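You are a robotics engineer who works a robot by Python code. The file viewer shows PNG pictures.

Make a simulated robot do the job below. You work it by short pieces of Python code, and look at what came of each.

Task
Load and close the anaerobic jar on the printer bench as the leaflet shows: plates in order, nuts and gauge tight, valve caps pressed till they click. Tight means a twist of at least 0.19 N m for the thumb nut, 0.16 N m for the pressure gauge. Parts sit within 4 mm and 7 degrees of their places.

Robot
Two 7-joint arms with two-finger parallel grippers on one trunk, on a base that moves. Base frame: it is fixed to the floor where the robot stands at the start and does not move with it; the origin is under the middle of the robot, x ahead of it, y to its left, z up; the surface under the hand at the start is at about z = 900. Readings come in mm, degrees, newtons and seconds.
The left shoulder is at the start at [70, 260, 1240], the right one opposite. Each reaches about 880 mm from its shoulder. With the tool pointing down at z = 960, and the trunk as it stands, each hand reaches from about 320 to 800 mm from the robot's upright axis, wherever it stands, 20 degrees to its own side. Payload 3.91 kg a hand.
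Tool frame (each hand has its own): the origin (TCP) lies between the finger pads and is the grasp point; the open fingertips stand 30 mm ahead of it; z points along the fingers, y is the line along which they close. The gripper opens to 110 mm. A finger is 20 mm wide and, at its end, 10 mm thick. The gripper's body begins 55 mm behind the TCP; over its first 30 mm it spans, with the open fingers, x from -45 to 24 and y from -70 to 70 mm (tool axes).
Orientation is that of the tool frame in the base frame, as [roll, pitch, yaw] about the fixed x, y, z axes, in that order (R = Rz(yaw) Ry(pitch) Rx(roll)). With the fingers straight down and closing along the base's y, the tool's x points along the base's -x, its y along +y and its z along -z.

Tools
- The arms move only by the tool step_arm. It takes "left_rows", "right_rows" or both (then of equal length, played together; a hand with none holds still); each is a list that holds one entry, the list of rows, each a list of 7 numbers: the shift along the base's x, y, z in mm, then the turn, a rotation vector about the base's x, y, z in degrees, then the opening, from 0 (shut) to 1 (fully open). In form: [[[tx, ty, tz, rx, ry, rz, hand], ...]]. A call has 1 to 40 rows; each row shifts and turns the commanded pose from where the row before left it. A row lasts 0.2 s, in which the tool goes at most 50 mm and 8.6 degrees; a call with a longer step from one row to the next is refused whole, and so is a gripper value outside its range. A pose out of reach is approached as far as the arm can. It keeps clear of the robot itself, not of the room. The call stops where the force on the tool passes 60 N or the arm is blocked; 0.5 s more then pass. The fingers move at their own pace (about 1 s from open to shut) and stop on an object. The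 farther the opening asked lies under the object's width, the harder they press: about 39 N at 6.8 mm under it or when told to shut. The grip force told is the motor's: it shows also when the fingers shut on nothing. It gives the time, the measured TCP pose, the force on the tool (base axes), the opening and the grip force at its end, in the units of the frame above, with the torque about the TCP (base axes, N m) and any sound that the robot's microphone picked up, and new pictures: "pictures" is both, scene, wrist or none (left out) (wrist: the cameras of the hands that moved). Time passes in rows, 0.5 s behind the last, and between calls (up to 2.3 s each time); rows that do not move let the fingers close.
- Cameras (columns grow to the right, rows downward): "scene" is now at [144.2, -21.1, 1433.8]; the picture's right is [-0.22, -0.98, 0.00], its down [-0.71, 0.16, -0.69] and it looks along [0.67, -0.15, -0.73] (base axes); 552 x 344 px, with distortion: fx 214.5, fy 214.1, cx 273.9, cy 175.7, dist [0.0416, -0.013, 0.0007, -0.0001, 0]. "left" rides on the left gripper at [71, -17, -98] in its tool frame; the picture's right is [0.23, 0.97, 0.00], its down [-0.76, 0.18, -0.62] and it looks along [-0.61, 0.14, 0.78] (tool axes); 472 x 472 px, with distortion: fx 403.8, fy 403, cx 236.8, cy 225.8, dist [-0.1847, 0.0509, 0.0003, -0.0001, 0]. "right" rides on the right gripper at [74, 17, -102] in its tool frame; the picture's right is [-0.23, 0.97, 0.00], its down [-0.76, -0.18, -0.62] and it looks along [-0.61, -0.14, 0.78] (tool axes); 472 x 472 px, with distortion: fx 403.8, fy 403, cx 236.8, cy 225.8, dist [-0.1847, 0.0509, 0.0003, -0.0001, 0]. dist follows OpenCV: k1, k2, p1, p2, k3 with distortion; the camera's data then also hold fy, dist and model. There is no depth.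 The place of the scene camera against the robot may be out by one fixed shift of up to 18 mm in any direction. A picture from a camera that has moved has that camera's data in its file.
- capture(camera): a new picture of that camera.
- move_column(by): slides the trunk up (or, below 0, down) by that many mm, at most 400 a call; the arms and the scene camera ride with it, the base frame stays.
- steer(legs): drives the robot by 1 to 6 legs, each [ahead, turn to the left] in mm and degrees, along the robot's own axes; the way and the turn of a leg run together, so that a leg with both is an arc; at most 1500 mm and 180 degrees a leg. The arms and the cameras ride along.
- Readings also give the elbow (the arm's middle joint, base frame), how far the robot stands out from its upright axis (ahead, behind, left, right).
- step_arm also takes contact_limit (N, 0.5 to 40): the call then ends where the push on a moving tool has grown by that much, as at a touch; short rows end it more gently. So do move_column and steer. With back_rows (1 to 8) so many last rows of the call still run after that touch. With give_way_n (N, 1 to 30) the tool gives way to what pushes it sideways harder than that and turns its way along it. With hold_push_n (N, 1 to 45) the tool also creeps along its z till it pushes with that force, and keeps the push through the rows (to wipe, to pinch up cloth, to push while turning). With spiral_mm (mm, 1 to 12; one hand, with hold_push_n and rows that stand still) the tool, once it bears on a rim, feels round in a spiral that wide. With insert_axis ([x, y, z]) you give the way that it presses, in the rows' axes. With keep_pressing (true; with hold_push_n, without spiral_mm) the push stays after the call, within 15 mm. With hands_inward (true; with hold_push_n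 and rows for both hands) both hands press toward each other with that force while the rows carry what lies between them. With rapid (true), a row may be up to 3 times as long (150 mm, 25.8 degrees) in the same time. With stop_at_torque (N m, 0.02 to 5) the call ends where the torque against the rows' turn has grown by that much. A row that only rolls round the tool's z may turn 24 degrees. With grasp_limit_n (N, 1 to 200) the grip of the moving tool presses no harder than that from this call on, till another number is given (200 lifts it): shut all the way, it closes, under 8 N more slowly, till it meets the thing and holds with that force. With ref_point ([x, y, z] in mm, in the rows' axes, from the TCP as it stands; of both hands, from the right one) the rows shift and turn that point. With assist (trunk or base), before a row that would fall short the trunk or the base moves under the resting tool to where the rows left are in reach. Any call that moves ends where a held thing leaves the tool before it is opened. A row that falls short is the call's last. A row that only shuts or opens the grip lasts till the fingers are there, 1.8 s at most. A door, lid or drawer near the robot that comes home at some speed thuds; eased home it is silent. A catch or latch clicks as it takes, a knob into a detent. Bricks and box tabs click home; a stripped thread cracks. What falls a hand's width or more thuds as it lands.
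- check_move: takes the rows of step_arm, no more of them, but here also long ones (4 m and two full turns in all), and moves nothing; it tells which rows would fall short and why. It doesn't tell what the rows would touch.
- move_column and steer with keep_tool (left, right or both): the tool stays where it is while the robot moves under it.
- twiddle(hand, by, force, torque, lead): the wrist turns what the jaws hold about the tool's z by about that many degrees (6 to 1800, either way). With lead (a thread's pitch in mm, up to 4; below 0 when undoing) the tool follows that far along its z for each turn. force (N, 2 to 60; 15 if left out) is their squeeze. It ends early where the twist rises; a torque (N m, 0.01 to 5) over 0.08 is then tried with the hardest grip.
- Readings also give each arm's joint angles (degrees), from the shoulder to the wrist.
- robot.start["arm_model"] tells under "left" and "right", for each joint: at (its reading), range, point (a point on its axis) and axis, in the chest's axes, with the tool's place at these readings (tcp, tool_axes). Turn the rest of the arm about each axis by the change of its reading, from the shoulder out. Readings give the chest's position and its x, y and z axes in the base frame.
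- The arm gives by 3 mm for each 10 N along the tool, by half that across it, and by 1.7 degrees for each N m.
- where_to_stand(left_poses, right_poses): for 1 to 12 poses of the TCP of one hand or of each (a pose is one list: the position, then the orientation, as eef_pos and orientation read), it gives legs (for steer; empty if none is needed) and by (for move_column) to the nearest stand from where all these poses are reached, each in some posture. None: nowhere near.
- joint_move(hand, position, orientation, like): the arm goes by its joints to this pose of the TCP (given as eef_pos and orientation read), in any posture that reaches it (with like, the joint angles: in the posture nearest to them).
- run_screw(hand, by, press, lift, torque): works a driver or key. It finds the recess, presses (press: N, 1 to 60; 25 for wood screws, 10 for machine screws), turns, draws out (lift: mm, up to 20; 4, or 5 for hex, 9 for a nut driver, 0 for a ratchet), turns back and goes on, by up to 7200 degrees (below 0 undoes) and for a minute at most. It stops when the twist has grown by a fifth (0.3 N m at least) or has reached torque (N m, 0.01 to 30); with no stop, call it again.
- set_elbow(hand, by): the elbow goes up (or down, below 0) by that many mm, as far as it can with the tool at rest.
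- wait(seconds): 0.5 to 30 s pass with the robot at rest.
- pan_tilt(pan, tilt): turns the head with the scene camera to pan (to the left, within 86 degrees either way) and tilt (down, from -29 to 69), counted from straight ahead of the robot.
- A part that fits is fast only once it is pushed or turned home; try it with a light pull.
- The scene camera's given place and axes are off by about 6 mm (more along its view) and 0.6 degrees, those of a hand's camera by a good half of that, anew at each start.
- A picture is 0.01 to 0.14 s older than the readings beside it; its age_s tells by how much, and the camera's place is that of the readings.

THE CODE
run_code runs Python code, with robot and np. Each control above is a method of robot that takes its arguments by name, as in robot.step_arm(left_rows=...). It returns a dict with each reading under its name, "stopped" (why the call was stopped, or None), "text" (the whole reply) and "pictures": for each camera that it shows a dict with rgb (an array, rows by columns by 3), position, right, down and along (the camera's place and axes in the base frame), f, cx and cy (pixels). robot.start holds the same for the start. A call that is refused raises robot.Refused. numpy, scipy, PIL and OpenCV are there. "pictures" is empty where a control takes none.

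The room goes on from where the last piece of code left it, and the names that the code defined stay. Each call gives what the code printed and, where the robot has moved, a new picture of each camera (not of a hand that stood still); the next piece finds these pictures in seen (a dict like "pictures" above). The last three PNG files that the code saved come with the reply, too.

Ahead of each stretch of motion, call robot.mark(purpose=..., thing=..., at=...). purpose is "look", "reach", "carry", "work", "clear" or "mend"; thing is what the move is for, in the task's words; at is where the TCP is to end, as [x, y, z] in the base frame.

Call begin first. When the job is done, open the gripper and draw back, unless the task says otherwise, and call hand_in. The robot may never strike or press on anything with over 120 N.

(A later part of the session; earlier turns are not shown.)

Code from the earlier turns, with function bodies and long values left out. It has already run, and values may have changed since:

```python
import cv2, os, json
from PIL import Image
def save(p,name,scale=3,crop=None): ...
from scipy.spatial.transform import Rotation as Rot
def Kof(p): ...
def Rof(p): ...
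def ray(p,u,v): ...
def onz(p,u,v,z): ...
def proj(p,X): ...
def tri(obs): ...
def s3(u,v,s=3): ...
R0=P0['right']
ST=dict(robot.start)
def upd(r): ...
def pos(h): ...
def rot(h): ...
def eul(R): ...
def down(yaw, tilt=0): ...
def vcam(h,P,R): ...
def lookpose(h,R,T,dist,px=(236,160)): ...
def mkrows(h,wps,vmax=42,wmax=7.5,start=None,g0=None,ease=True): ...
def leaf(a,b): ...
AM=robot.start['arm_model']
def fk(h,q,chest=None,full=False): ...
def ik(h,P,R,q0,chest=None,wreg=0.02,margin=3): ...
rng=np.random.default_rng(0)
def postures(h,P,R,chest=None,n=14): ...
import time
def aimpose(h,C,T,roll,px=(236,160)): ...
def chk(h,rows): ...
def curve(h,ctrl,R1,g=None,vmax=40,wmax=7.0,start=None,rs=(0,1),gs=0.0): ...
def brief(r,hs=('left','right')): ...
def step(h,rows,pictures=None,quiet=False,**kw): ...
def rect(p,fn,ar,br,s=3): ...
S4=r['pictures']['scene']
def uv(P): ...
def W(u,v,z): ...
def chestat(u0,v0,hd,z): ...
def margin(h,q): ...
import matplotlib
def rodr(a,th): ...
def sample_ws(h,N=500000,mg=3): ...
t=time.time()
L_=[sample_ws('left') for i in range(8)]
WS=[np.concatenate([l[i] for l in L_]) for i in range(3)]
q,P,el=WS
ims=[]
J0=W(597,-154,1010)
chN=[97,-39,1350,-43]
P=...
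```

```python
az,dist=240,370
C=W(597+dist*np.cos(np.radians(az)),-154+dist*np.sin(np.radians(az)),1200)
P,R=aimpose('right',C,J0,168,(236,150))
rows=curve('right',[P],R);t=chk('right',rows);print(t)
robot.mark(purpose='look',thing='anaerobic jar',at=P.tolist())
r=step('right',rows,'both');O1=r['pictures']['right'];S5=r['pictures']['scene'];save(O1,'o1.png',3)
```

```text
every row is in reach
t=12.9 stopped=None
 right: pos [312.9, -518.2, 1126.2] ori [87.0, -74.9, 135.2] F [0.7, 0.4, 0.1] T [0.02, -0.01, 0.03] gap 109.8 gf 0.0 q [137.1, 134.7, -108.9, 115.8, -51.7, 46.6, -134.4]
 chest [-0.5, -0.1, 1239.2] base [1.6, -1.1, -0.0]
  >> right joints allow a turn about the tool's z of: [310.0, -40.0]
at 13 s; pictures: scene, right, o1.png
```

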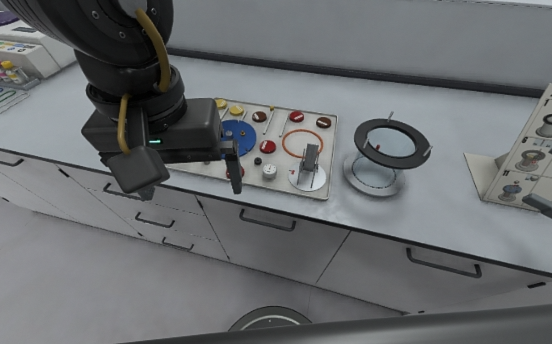

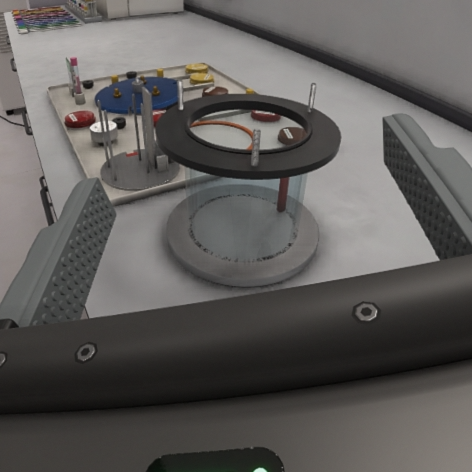

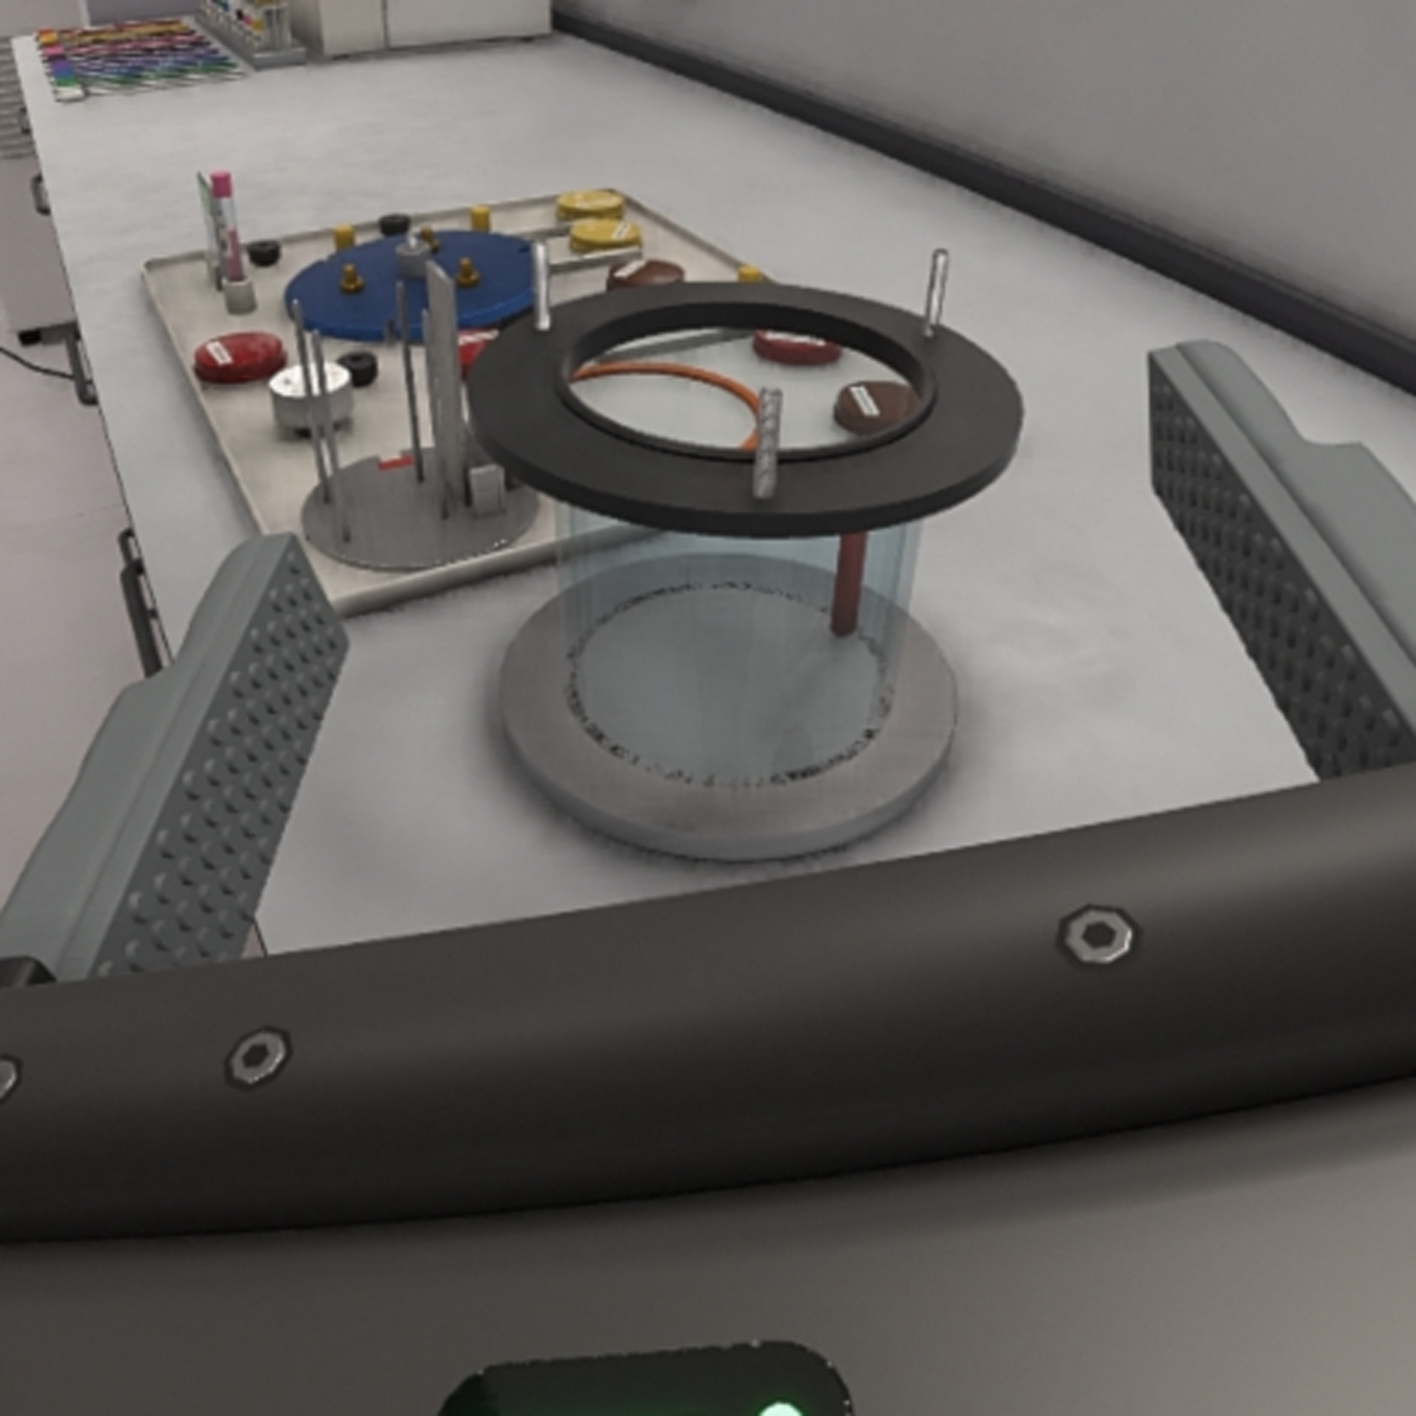

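```python
for n,(a,b,z) in dict(ind=(240,308,903),sach=(215,285,903),nutB=(263,252,912),capB=(345,238,912),nutC=(395,224,912),capC=(480,218,912),y1=(590,205,912),y2=(605,236,912),r3=(240,355,912),rack=(420,507,905),jarbase=(728,690,912),lid=(420,283,912)).items():
    X=onz(O1,*s3(a,b),z);print(n,X,uv(X))
for n,o,s_,rr in [('stud L top',(541,245),(1104,417),(591,790)),('stud L foot',(544,328),(1093,443),(599,716))]:
    print(n,tri([(O1,*s3(*o)),(R0,*s3(*rr))]),tri([(O1,*s3(*o)),(S4,*s3(*s_))]))
print('stud far top',tri([(O1,*s3(940,252)),(S4,*s3(1175,340))]),'near',tri([(O1,*s3(770,393)),(S4,*s3(1292,442))]))
print('blade top',tri([(O1,*s3(441,272)),(R0,*s3(958,716))]))
for n,a,b in [('rod1 foot',(326,500),(997,416)),('rod1 top',(296,301),(1060,558)),('rod2 foot',(346,540),(898,404)),('rod3 foot',(419,478),(968,519)),('rod3 top',(401,284),(1018,671)),('rod4 foot',(446,518),(874,508))]:
    print(n,tri([(O1,*s3(*a)),(R0,*s3(*b))]))
```

```text
ind [606.2 177.1 903. ] [515.3 364.4 903. ]
sach [617.7 235.2 903. ] [507.3 423.  903. ]
nutB [667.6 249.5 912. ] [549.8 452.7 912. ]
capB [728.6 230.  912. ] [613.8 454.1 912. ]
nutC [776.1 230.8 912. ] [658.4 470.4 912. ]
capC [832.6 193.6 912. ] [723.9 453.5 912. ]
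y1 [920.  158.3 912. ] [817.9 448.6 912. ]
y2 [870.4  87.9 912. ] [794.  365.9 912. ]
r3 [553.6  79.8 912. ] [497.2 255.3 912. ]
rack [ 525.5 -144.5  905. ] [543.6  34.3 905. ]
jarbase [ 517.1 -353.   912. ] [ 603.4 -165.5  912. ]
lid [706.6 101.6 912. ] [634.7 325.7 912. ]
stud L top (array([ 502.7, -270.9, 1068.7]), [0.5, 0.5]) (array([ 508.7, -266.6, 1068.9]), [2.52, 2.52])
stud L foot (array([ 501.6, -270.5, 1037.3]), [1.93, 1.93]) (array([ 508.4, -267.6, 1039. ]), [3.28, 3.28])
stud far top (array([ 605.4, -366.6, 1068.3]), [0.35, 0.35]) near (array([ 471.1, -401.3, 1067.2]), [1.33, 1.33])
blade top (array([ 541.7, -155.3, 1021.2]), [1.17, 1.17])
rod1 foot (array([ 489.6, -116.1,  911.6]), [1.2, 1.2])
rod1 top (array([ 490.8, -115. , 1011.8]), [1.22, 1.22])
rod2 foot (array([ 476.6, -153.2,  910.6]), [0.92, 0.92])
rod3 foot (array([ 533.5, -132.4,  912.4]), [1.31, 1.31])
rod3 top (array([ 535.2, -132.1, 1011.5]), [1.56, 1.56])
rod4 foot (array([ 521.7, -169.4,  909.6]), [1.31, 1.31])
at 13 s; pictures: none, as the robot has not moved
```

```python
tg=dict(jar=W(600,-165,1030),jarhi=W(600,-165,1200),studN=W(575,-228,1090),studF=W(690,-150,1090),rack=W(562,30,1030),rackhi=W(562,30,1200),gauge=W(520,145,950),gaugehi=W(520,145,1020),r3=W(500,255,935),r3hi=W(500,255,1000),sach=W(507,423,975),sachhi=W(507,423,1040),y1=W(825,445,935),y1hi=W(825,445,1020),cap=W(860,228,935),caphi=W(860,228,1020),b2=W(818,18,935),nutC=W(658,470,935))
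for ch in [chestat(104,-5,-43,1350),chestat(112,8,-43,1350),chestat(112,8,-43,1380)]:
    print(np.array(ch))
    for n,P in tg.items():
        q,e=ik('left',P,down(60),np.array([105,30,-115,100,-60,10,-100.]),ch,margin=3,wreg=.05)
        print('  ',n,q,round(e,1))
```

```text
[  96.7  -38.6 1350.   -43. ]
   jar [  97.5    4.6 -114.8   90.   -65.8    7.5  -81.7] 0.0
   jarhi [ 115.7    6.3 -107.9   93.   -73.8   24.8  -80.8] 0.0
   studN [ 103.2   -4.5 -111.4   82.4  -69.4   15.9  -79.7] 0.0
   studF [ 103.8    6.9 -117.9   76.4  -67.5   19.4  -97.1] 0.1
   rack [ 101.2   30.2 -120.6  127.7  -64.3   -6.9  -73.8] 0.1
   rackhi [ 124.5   33.5 -111.5  132.6  -69.6   19.9  -69.7] 0.0
   gauge [  89.2   45.6 -129.2  134.8  -59.9  -27.2  -85. ] 0.1
   gaugehi [ 110.    40.1 -144.   141.   -50.4  -17.8  -80.5] 8.0
   r3 [  86.5   69.  -132.9  136.1  -55.1  -32.3 -109.8] 0.1
   r3hi [ 108.3   70.  -144.   141.   -59.7  -21.1 -105.4] 15.6
   sach [  88.6  105.4 -116.8  125.7  -66.3  -15.7 -150.1] 0.1
   sachhi [  88.5  108.9 -100.3  132.1  -81.    -7.4 -144.4] 0.1
   y1 [  87.5   55.1 -144.    46.   -42.2   33.9 -159.9] 0.2
   y1hi [ 102.6   58.9 -144.    52.9  -56.8   30.  -167.1] 0.1
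   cap [  90.    36.5 -142.9   52.8  -43.5   28.8 -138.1] 0.1
   caphi [ 101.5   39.8 -141.7   60.9  -53.2   28.  -140.6] 0.1
   b2 [  88.9   18.5 -134.2   55.4  -50.5   22.5 -121.5] 0.1
   nutC [  95.3   86.1 -130.2   89.2  -55.2    0.8 -163.8] 0.1
[ 108.5  -28.9 1350.   -43. ]
   jar [  97.3    2.5 -114.5   88.6  -66.     7.9  -80.9] 0.0
   jarhi [ 115.5    4.2 -107.4   91.6  -73.9   25.   -80. ] 0.0
   studN [ 103.    -6.7 -111.2   80.3  -69.6   16.5  -79.4] 0.0
   studF [ 103.7    5.1 -117.6   75.5  -67.6   19.7  -96. ] 0.1
   rack [ 100.9   27.7 -120.   127.6  -64.3   -6.9  -71.2] 0.1
   rackhi [ 124.1   31.1 -110.6  132.6  -68.8   19.9  -67.1] 0.1
   gauge [  88.8   42.3 -129.   135.6  -60.4  -27.9  -80.9] 0.1
   gaugehi [ 109.5   36.2 -144.   141.   -48.9  -17.8  -77.3] 10.8
   r3 [  85.5   65.7 -132.8  137.6  -55.6  -34.1 -105.1] 0.1
   r3hi [ 106.5   66.4 -144.   141.   -57.6  -21.2 -102.8] 22.3
   sach [  89.   104.8 -118.   128.6  -66.5  -17.4 -146.8] 0.1
   sachhi [  88.2  108.2 -100.5  135.4  -81.    -8.3 -140.5] 0.1
   y1 [  90.    56.4 -144.    52.1  -42.6   29.8 -158. ] 0.1
   y1hi [ 105.    60.2 -144.    58.6  -57.    26.6 -164.2] 0.1
   cap [  90.5   36.9 -140.7   56.   -45.1   25.9 -137.2] 0.1
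   caphi [ 101.7   40.1 -139.5   63.8  -54.5   25.4 -139. ] 0.1
   b2 [  88.8   17.7 -133.1   56.5  -51.2   21.3 -120.1] 0.1
   nutC [  95.    86.6 -129.5   92.7  -55.6   -1.2 -161.4] 0.1
[ 108.5  -28.9 1380.   -43. ]
   jar [  94.     1.9 -115.9   86.3  -64.6    5.6  -82.2] 0.0
   jarhi [ 112.4    4.2 -108.4   92.3  -72.4   21.7  -79.2] 0.0
   studN [  99.8   -7.2 -112.7   79.1  -68.2   13.9  -80. ] 0.0
   studF [ 100.6    4.7 -118.5   74.3  -65.9   17.4  -96.3] 0.1
   rack [  96.7   27.3 -121.2  125.   -63.2  -10.6  -73.5] 0.1
   rackhi [ 120.3   30.5 -112.5  133.1  -67.8   14.7  -66.7] 0.1
   gauge [  84.2   42.  -129.3  131.2  -57.4  -30.4  -85.4] 0.1
   gaugehi [  95.4   42.4 -128.3  140.9  -63.4  -23.3  -75.5] 0.1
   r3 [  80.4   64.1 -133.5  132.9  -49.3  -36.1 -110.3] 0.1
   r3hi [  99.6   64.2 -144.   141.   -54.2  -29.5 -102.3] 6.7
   sach [  86.8  101.8 -124.4  125.1  -57.6  -19.9 -149.7] 0.1
   sachhi [  91.6  107.3 -110.5  132.5  -76.1  -13.  -143.3] 0.1
   y1 [  84.2   54.3 -144.    48.   -37.5   31.7 -155.5] 0.1
   y1hi [  99.9   59.3 -144.    57.   -52.    27.4 -162.1] 0.1
   cap [  86.2   35.  -141.7   51.7  -41.5   27.2 -136.3] 0.1
   caphi [  97.9   39.3 -139.7   61.7  -51.3   25.1 -138.4] 0.1
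   b2 [  85.3   15.9 -134.9   52.1  -48.2   22.3 -120.3] 0.1
   nutC [  92.2   83.  -135.2   90.   -47.     0.2 -160. ] 0.1
at 13 s; pictures: none, as the robot has not moved
```

```python
robot.mark(purpose='reach',thing='plate rack',at=[379,-183,1343])
r=upd(robot.move_column(by=140,keep_tool='right'));brief(r)
if r['stopped'] is None:
    r=upd(robot.steer(legs=[[105,-43]],keep_tool='right'));brief(r)
    print(r['stands out'])
```

```text
t=15.4 stopped=None
 left: pos [304.2, 86.0, 1345.0] ori [180.0, 0.0, 180.0] F [-0.1, 0.1, 0.1] T [0.01, 0.01, 0.03] gap 110.3 gf 0.1 q [135.2, 16.2, -87.0, 134.7, -65.7, 40.5, -141.2]
 right: pos [312.9, -518.8, 1125.8] ori [86.9, -74.9, 135.3] F [-0.6, -0.5, 0.7] T [0.02, -0.02, 0.01] gap 109.8 gf 0.1 q [137.2, 136.4, -130.9, 101.4, -50.2, 50.4, -160.1]
 chest [-0.2, -0.0, 1380.6] base [1.6, -1.1, -0.0]
t=18.5 stopped=None
 left: pos [348.2, 9.8, 1344.7] ori [180.0, -0.2, 166.7] F [0.4, -0.6, 0.0] T [0.02, -0.02, 0.0] gap 110.3 gf 0.0 q [135.1, 16.2, -87.0, 134.6, -65.9, 40.6, -141.4]
 right: pos [314.5, -517.5, 1126.1] ori [86.5, -74.8, 135.7] F [-0.7, -0.1, -0.1] T [-0.03, 0.03, -0.02] gap 109.8 gf 0.0 q [160.3, 133.8, -146.9, 101.0, -61.6, 43.1, -162.2]
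 chest [32.3, -3.6, 1380.1] base [33.0, -5.4, -13.4]
  >> cut short: leg 1
[463.0, 284.0, 405.0, 689.0]
at 19 s; pictures: scene, left
```

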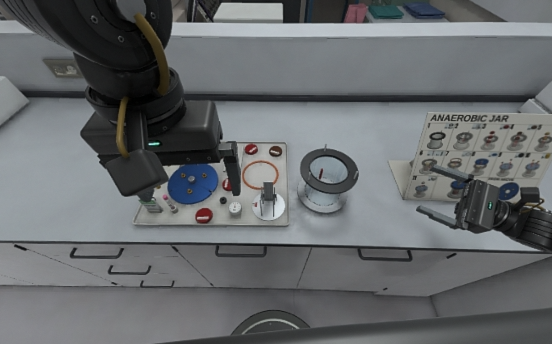

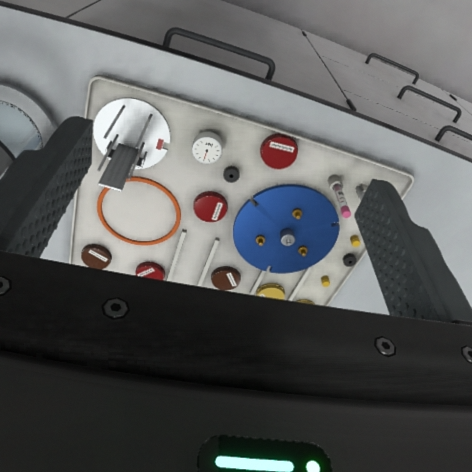

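```python
S6=r['pictures']['scene'];L6=seen['left'];save(S6,'s6.png',5,(120,120,380,240));save(L6,'l6.png',4,(60,50,430,330))
print(ST['right_elbow'])
PO,RO=pos('right'),rot('right')
for ch in [None,[65,-15,1380,-28],[97,-39,1380,-43]]:
    print(ch)
    for q0 in ([160,134,-147,101,-62,43,-162],[120,120,-120,100,-40,50,-150],[90,100,-110,100,-10,50,-140],[67,61,-102,104,12,42,-129],[90,60,-110,104,-10,42,-129]):
        q,e=ik('right',PO,RO,np.array(q0,float),ch);print('  ',q,round(e,1),fk('right',q,ch,True)[2][3])
```

```text
[-84.6, -537.5, 1137.8]
None
   [ 163.6  136.6 -144.   100.1  -68.8   41.  -164.3] 0.0 [ -70.7 -527.3 1121.2]
   [  74.    86.3 -137.2  102.2   51.5   45.4 -121.4] 0.0 [  -9.5 -647.6 1345.6]
   [  63.    87.  -125.   102.4   49.5   45.8 -122.1] 0.0 [ -14.5 -646.7 1343.7]
   [  51.8   87.4 -112.8  102.6   48.1   46.1 -122.6] 0.0 [ -18.  -646.  1342.1]
   [  64.    86.9 -126.1  102.4   49.7   45.8 -122. ] 0.0 [ -14.1 -646.8 1343.8]
[65, -15, 1380, -28]
   [ 167.   144.  -144.   116.5  -70.5   30.2 -153.8] 88.6 [-143.9 -467.2 1086.6]
   [  64.7   74.  -113.6  102.    31.2   45.5 -126.7] 0.0 [ -61.9 -645.1 1312.7]
   [  60.8   74.5 -108.   102.2   28.5   45.8 -127.8] 0.0 [ -66.9 -643.4 1308.5]
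   [  57.4   74.8 -103.2  102.3   26.3   46.1 -128.6] 0.0 [ -71.  -641.8 1304.9]
   [  62.8   74.2 -110.8  102.1   29.9   45.7 -127.3] 0.0 [ -64.5 -644.2 1310.5]
[97, -39, 1380, -43]
   [ 167.   144.  -144.   131.   -71.3   28.2 -143.3] 187.6 [-221.8 -421.7 1086.6]
   [  63.3   58.7 -101.5   99.6   13.5   45.5 -131.6] 0.0 [ -95.7 -635.4 1274.5]
   [  63.3   58.7 -101.5   99.6   13.6   45.5 -131.6] 0.0 [ -95.7 -635.5 1274.6]
   [  63.9   58.6 -102.5   99.6   14.4   45.5 -131.2] 0.0 [ -94.7 -636.1 1276. ]
   [  65.1   58.4 -104.6   99.6   16.    45.4 -130.6] 0.0 [ -92.6 -637.3 1278.9]
at 19 s; pictures: s6.png, l6.png
```

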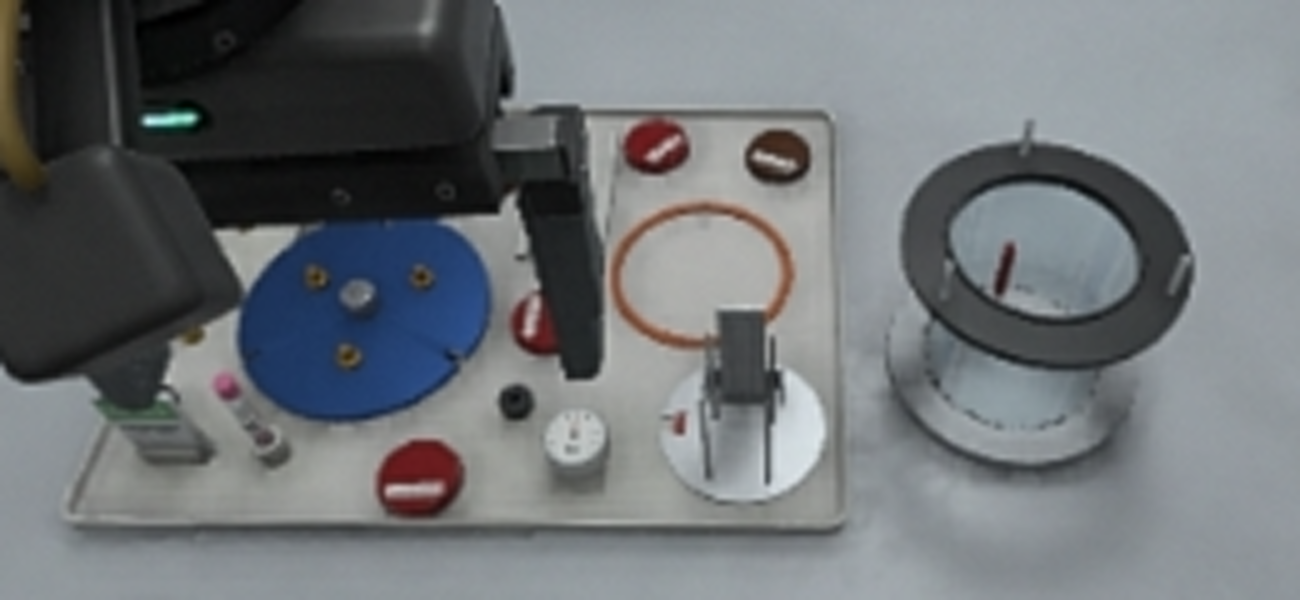

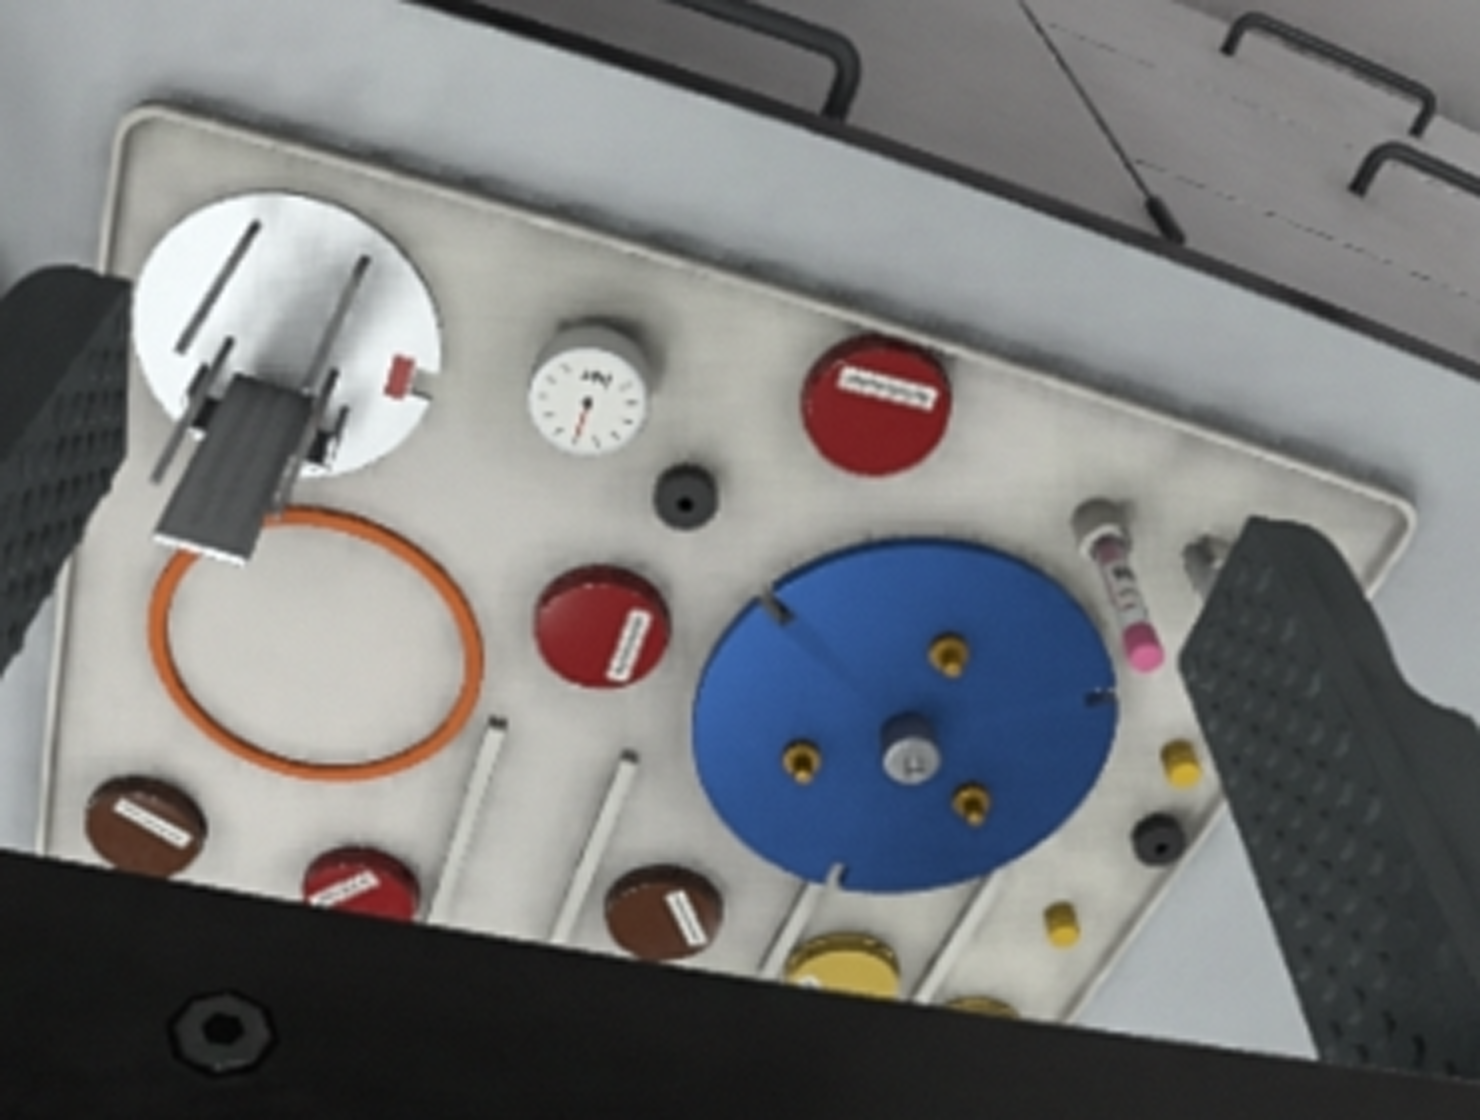

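```python
robot.mark(purpose='reach',thing='plate rack',at=[379,-183,1343])
r=upd(robot.steer(legs=[[73,-29.6]]));brief(r);print(r['stands out'])
S7=r['pictures']['scene']
L7=robot.capture(camera='left')['pictures']['left']
rows=curve('right',[PO],RO);print(len(rows),chk('right',rows))
q0=np.array(ST['right_joint angles']);q1,e=ik('right',PO,RO,np.array([63,59,-102,100,13,45,-131.]))
for s in np.linspace(0,1,6):
    p,R_,pts=fk('right',q0+(q1-q0)*s,None,True);print(p,uv(p),R_.apply([0,0,100]),pts[3])
save(L7,'l7.png',3)
```

```text
t=20.6 stopped=None
 left: pos [375.9, -182.2, 1342.7] ori [180.0, -0.1, 136.6] F [0.3, 0.5, 0.0] T [-0.02, 0.0, -0.01] gap 110.3 gf 0.2 q [135.0, 16.1, -87.0, 134.6, -65.9, 40.5, -141.3]
 right: pos [83.2, -623.1, 1126.2] ori [86.8, -74.8, 105.3] F [0.7, 0.3, -0.4] T [-0.02, 0.01, -0.02] gap 109.8 gf 0.0 q [160.3, 133.8, -147.0, 101.0, -61.5, 43.1, -162.2]
 chest [96.6, -35.5, 1380.3] base [95.4, -36.1, -43.2]
[463.0, 284.0, 406.0, 687.0]
8 right hand would fall short: row 2, 3, 4, 5, 6, 7, 8 (row 2: joint 1, 3 at its end (1 is at the shoulder); short by 22.0 mm and 3.0 degrees; another posture of the arm reaches the last pose; with assist the robot looks for a place from which the rows are in reach)
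[  83.9 -621.7 1125.8] [ 281.3 -560.2 1125.8] [97.7 21.3  1.5] [-269.6 -439.4 1136.9]
[  27.9 -676.3 1153.8] [ 246.2 -630.  1153.8] [ 97.3  10.8 -20.3] [-327.3 -463.5 1239.5]
[  49.9 -706.9 1188.5] [ 276.9 -651.8 1188.5] [ 93.2  13.9 -33.5] [-320.  -513.6 1330.1]
[ 134.5 -695.2 1191.6] [ 353.  -613.3 1191.6] [ 88.5  29.3 -36.2] [-260.7 -574.8 1373.7]
[ 236.2 -627.7 1160.8] [ 427.3 -516.4 1160.8] [ 82.2  51.1 -25.3] [-176.  -622.5 1352.9]
[ 314.5 -517.5 1126.1] [ 465.4 -386.8 1126.1] [73.9 67.3  1.6] [ -95.6 -631.5 1274.4]
at 21 s; pictures: scene, right, left, l7.png
```

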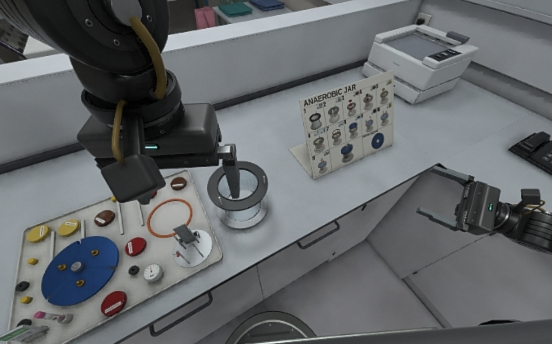

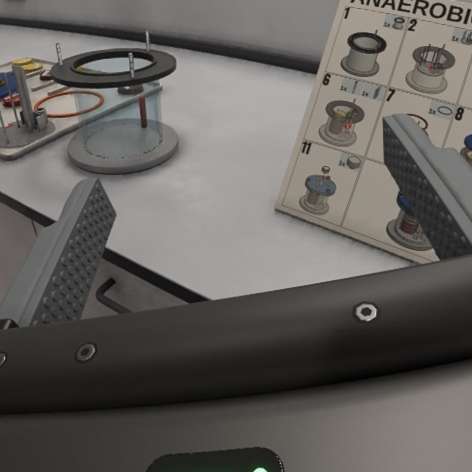

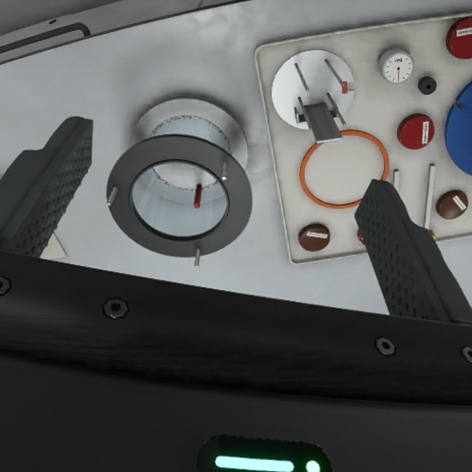

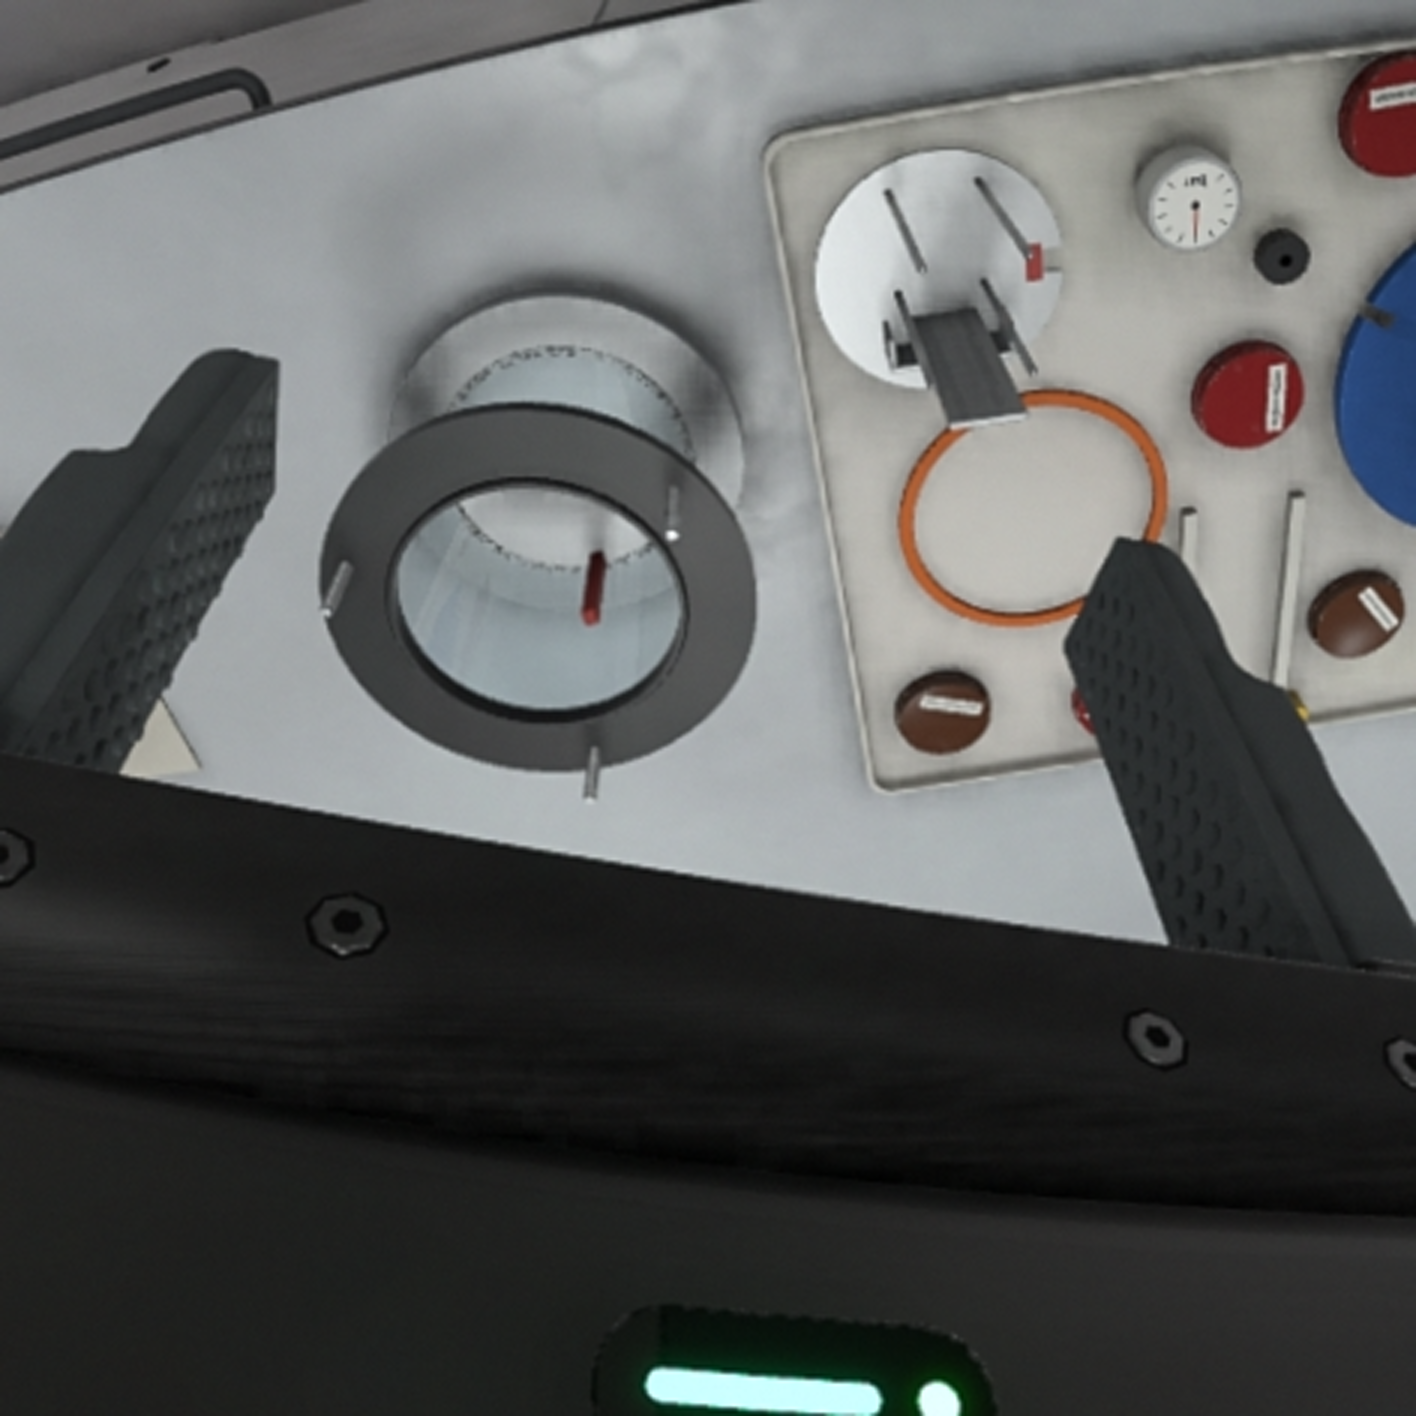

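```python
O2=seen['right']
robot.mark(purpose='look',thing='anaerobic jar',at=PO.tolist())
r=upd(robot.joint_move(hand='right',position=PO.tolist(),orientation=eul(RO).tolist(),like=[63,59,-102,100,13,45,-131]));brief(r)
O3=robot.capture(camera='right')['pictures']['right']
save(O2,'o2.png',6,(280,90,440,240))
save(L7,'l7a.png',8,(255,35,375,160))
save(O3,'o3.png',5,(80,60,360,300))
```

```text
t=24.4 stopped=None
 left: pos [377.0, -183.7, 1344.2] ori [180.0, -0.1, 136.7] F [0.1, -0.2, 0.2] T [0.02, -0.01, 0.03] gap 110.3 gf 0.0 q [134.9, 16.0, -87.2, 134.8, -65.7, 40.1, -141.1]
 right: pos [315.9, -517.8, 1126.1] ori [87.1, -74.9, 135.3] F [0.0, -1.2, -0.8] T [-0.03, 0.0, -0.04] gap 109.8 gf 0.0 q [62.2, 58.0, -99.5, 98.7, 11.8, 46.0, -132.1]
 chest [95.7, -36.8, 1382.0] base [95.4, -36.1, -43.1]
at 24 s; pictures: scene, right, o2.png, l7a.png, o3.png
```

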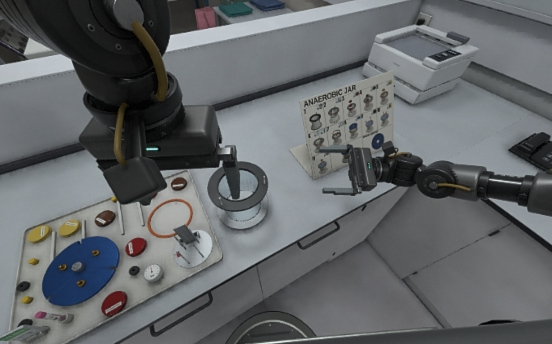

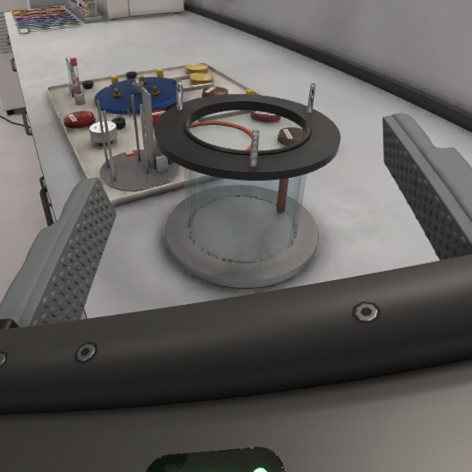

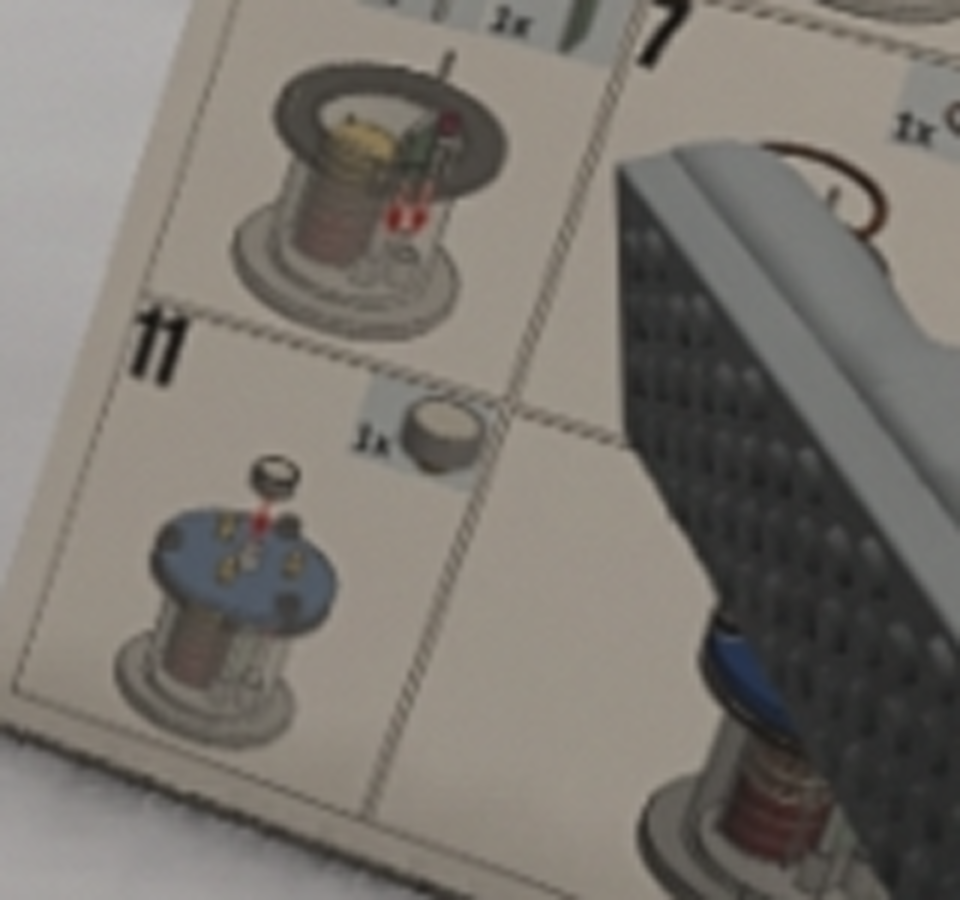

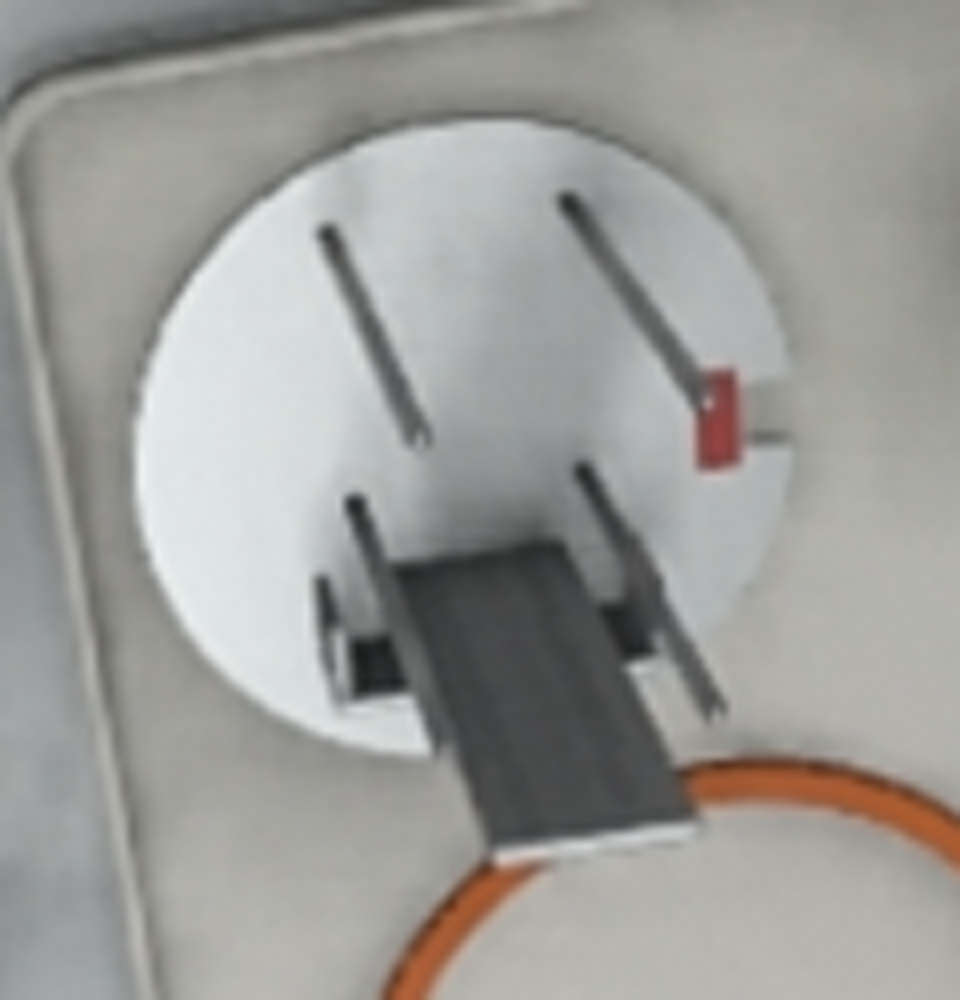

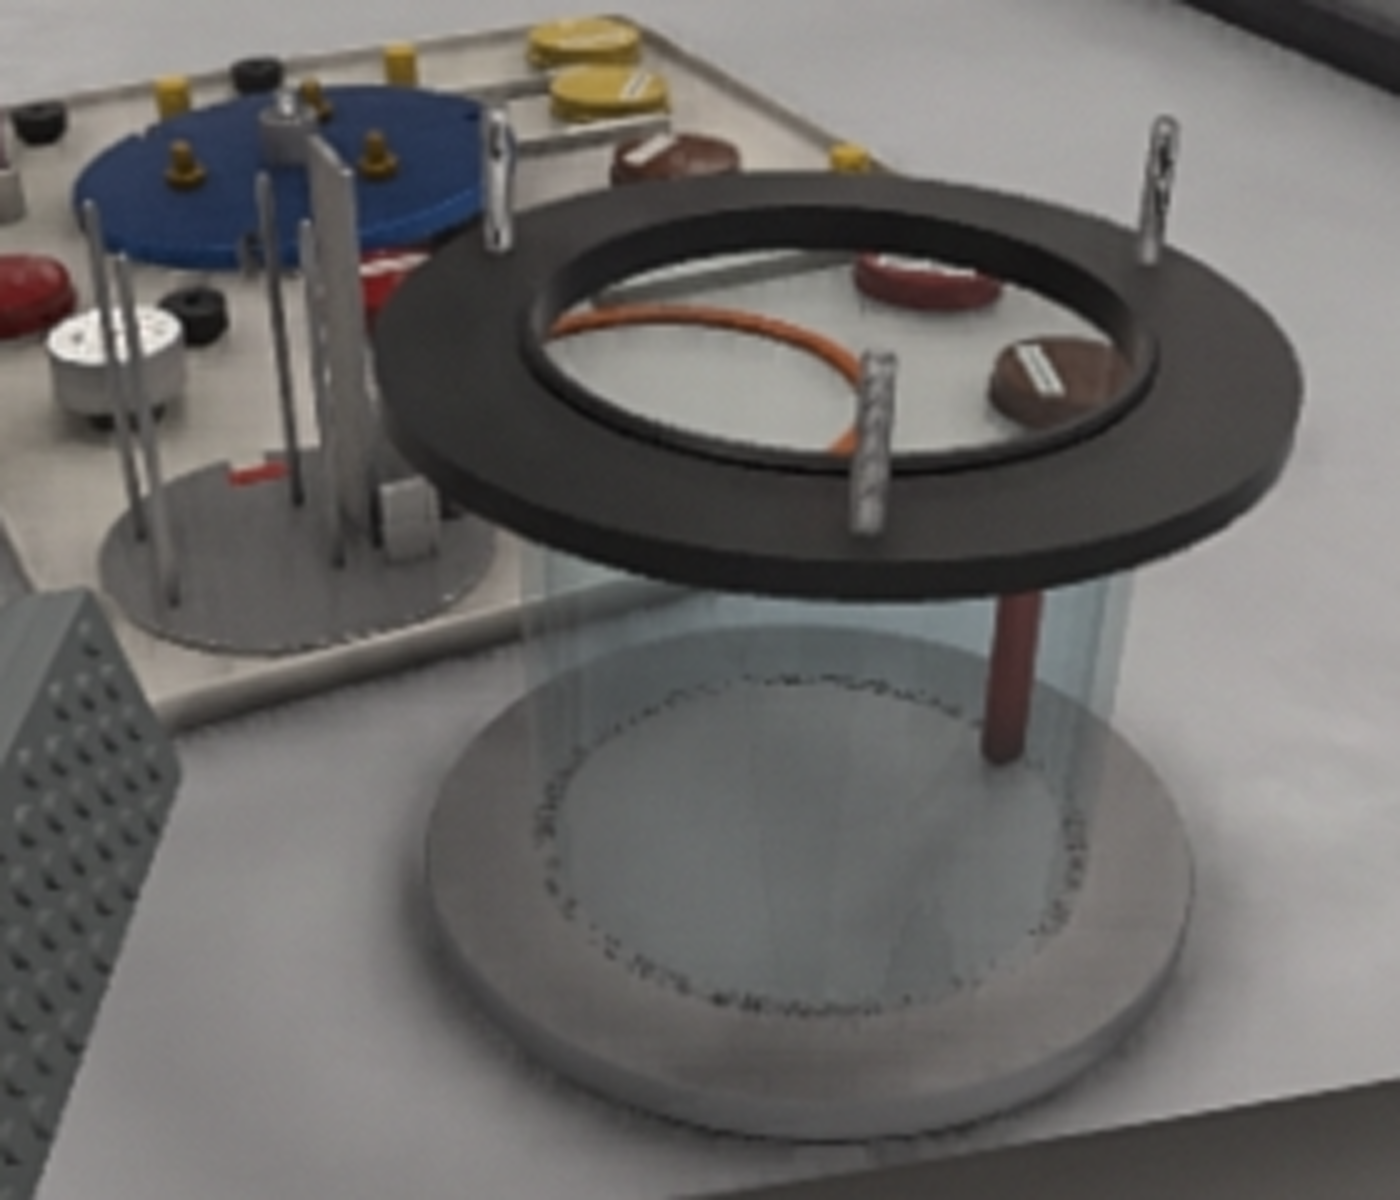

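```python
def ov(p,name,crop,scale,curves=(),pts=(),gain=1.0,gamma=1.0,grid=0):
    x0,y0,x1,y1=[int(c) for c in crop];x0=max(x0,0);y0=max(y0,0)
    im=np.asarray(p['rgb'])[y0:y1,x0:x1].astype(np.float32)
    im=np.clip(255*(np.clip(im*gain,0,255)/255)**gamma,0,255)
    im=np.clip(cv2.resize(im,None,fx=scale,fy=scale,interpolation=cv2.INTER_CUBIC),0,255).astype(np.uint8).copy()
    cols=[(0,255,0),(255,0,255),(0,255,255),(255,255,0),(255,60,60),(80,160,255)]
    f=lambda q:((q-[x0,y0]+.5)*scale-.5)
    for i,c in enumerate(curves):
        cv2.polylines(im,[np.round(f(proj(p,c))*16).astype(np.int32)],False,cols[i%6],1,cv2.LINE_AA,4)
    for X in pts:
        q=f(proj(p,X)[0]) if len(X)==3 else f(np.array(X))
        cv2.drawMarker(im,(int(round(q[0])),int(round(q[1]))),(0,255,0) if len(X)==3 else (255,0,0),cv2.MARKER_CROSS,9,1)
    if grid:
        for x in range(-(-x0//grid)*grid,x1,grid):
            X=int((x-x0+.5)*scale);cv2.line(im,(X,0),(X,8),(255,255,0));cv2.putText(im,str(x),(X-12,20),0,.4,(255,255,0))
        for y in range(-(-y0//grid)*grid,y1,grid):
            Y=int((y-y0+.5)*scale);cv2.line(im,(0,Y),(8,Y),(255,255,0));cv2.putText(im,str(y),(10,Y+4),0,.4,(255,255,0))
    if name: Image.fromarray(im).save(name)
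    return im
def cp(u,v,crop,scale): return ((u+.5)/scale-.5+crop[0],(v+.5)/scale-.5+crop[1])
def tcam(h,p):
    c=vcam(h,np.zeros(3),Rot.identity());c['rgb']=p['rgb'];return c
c=tcam('left',L7)
cur=[np.array([[10,s*55.15,-40],[10,s*55.15,30],[-10,s*55.15,30],[-10,s*55.15,-40]]) for s in(-1,1)]
def dens(c,n=20):
    c=np.array(c,float);return np.concatenate([np.linspace(c[i],c[i+1],n) for i in range(len(c)-1)])
cur=[dens(k) for k in cur]
a=ov(c,None,(0,100,130,270),6,cur,gamma=.6,grid=10);b=ov(c,None,(335,160,465,330),6,cur,gamma=.6,grid=10)
Image.fromarray(np.hstack([a,b])).save('fing.png')
```

```text
at 24 s; pictures: fing.png
```

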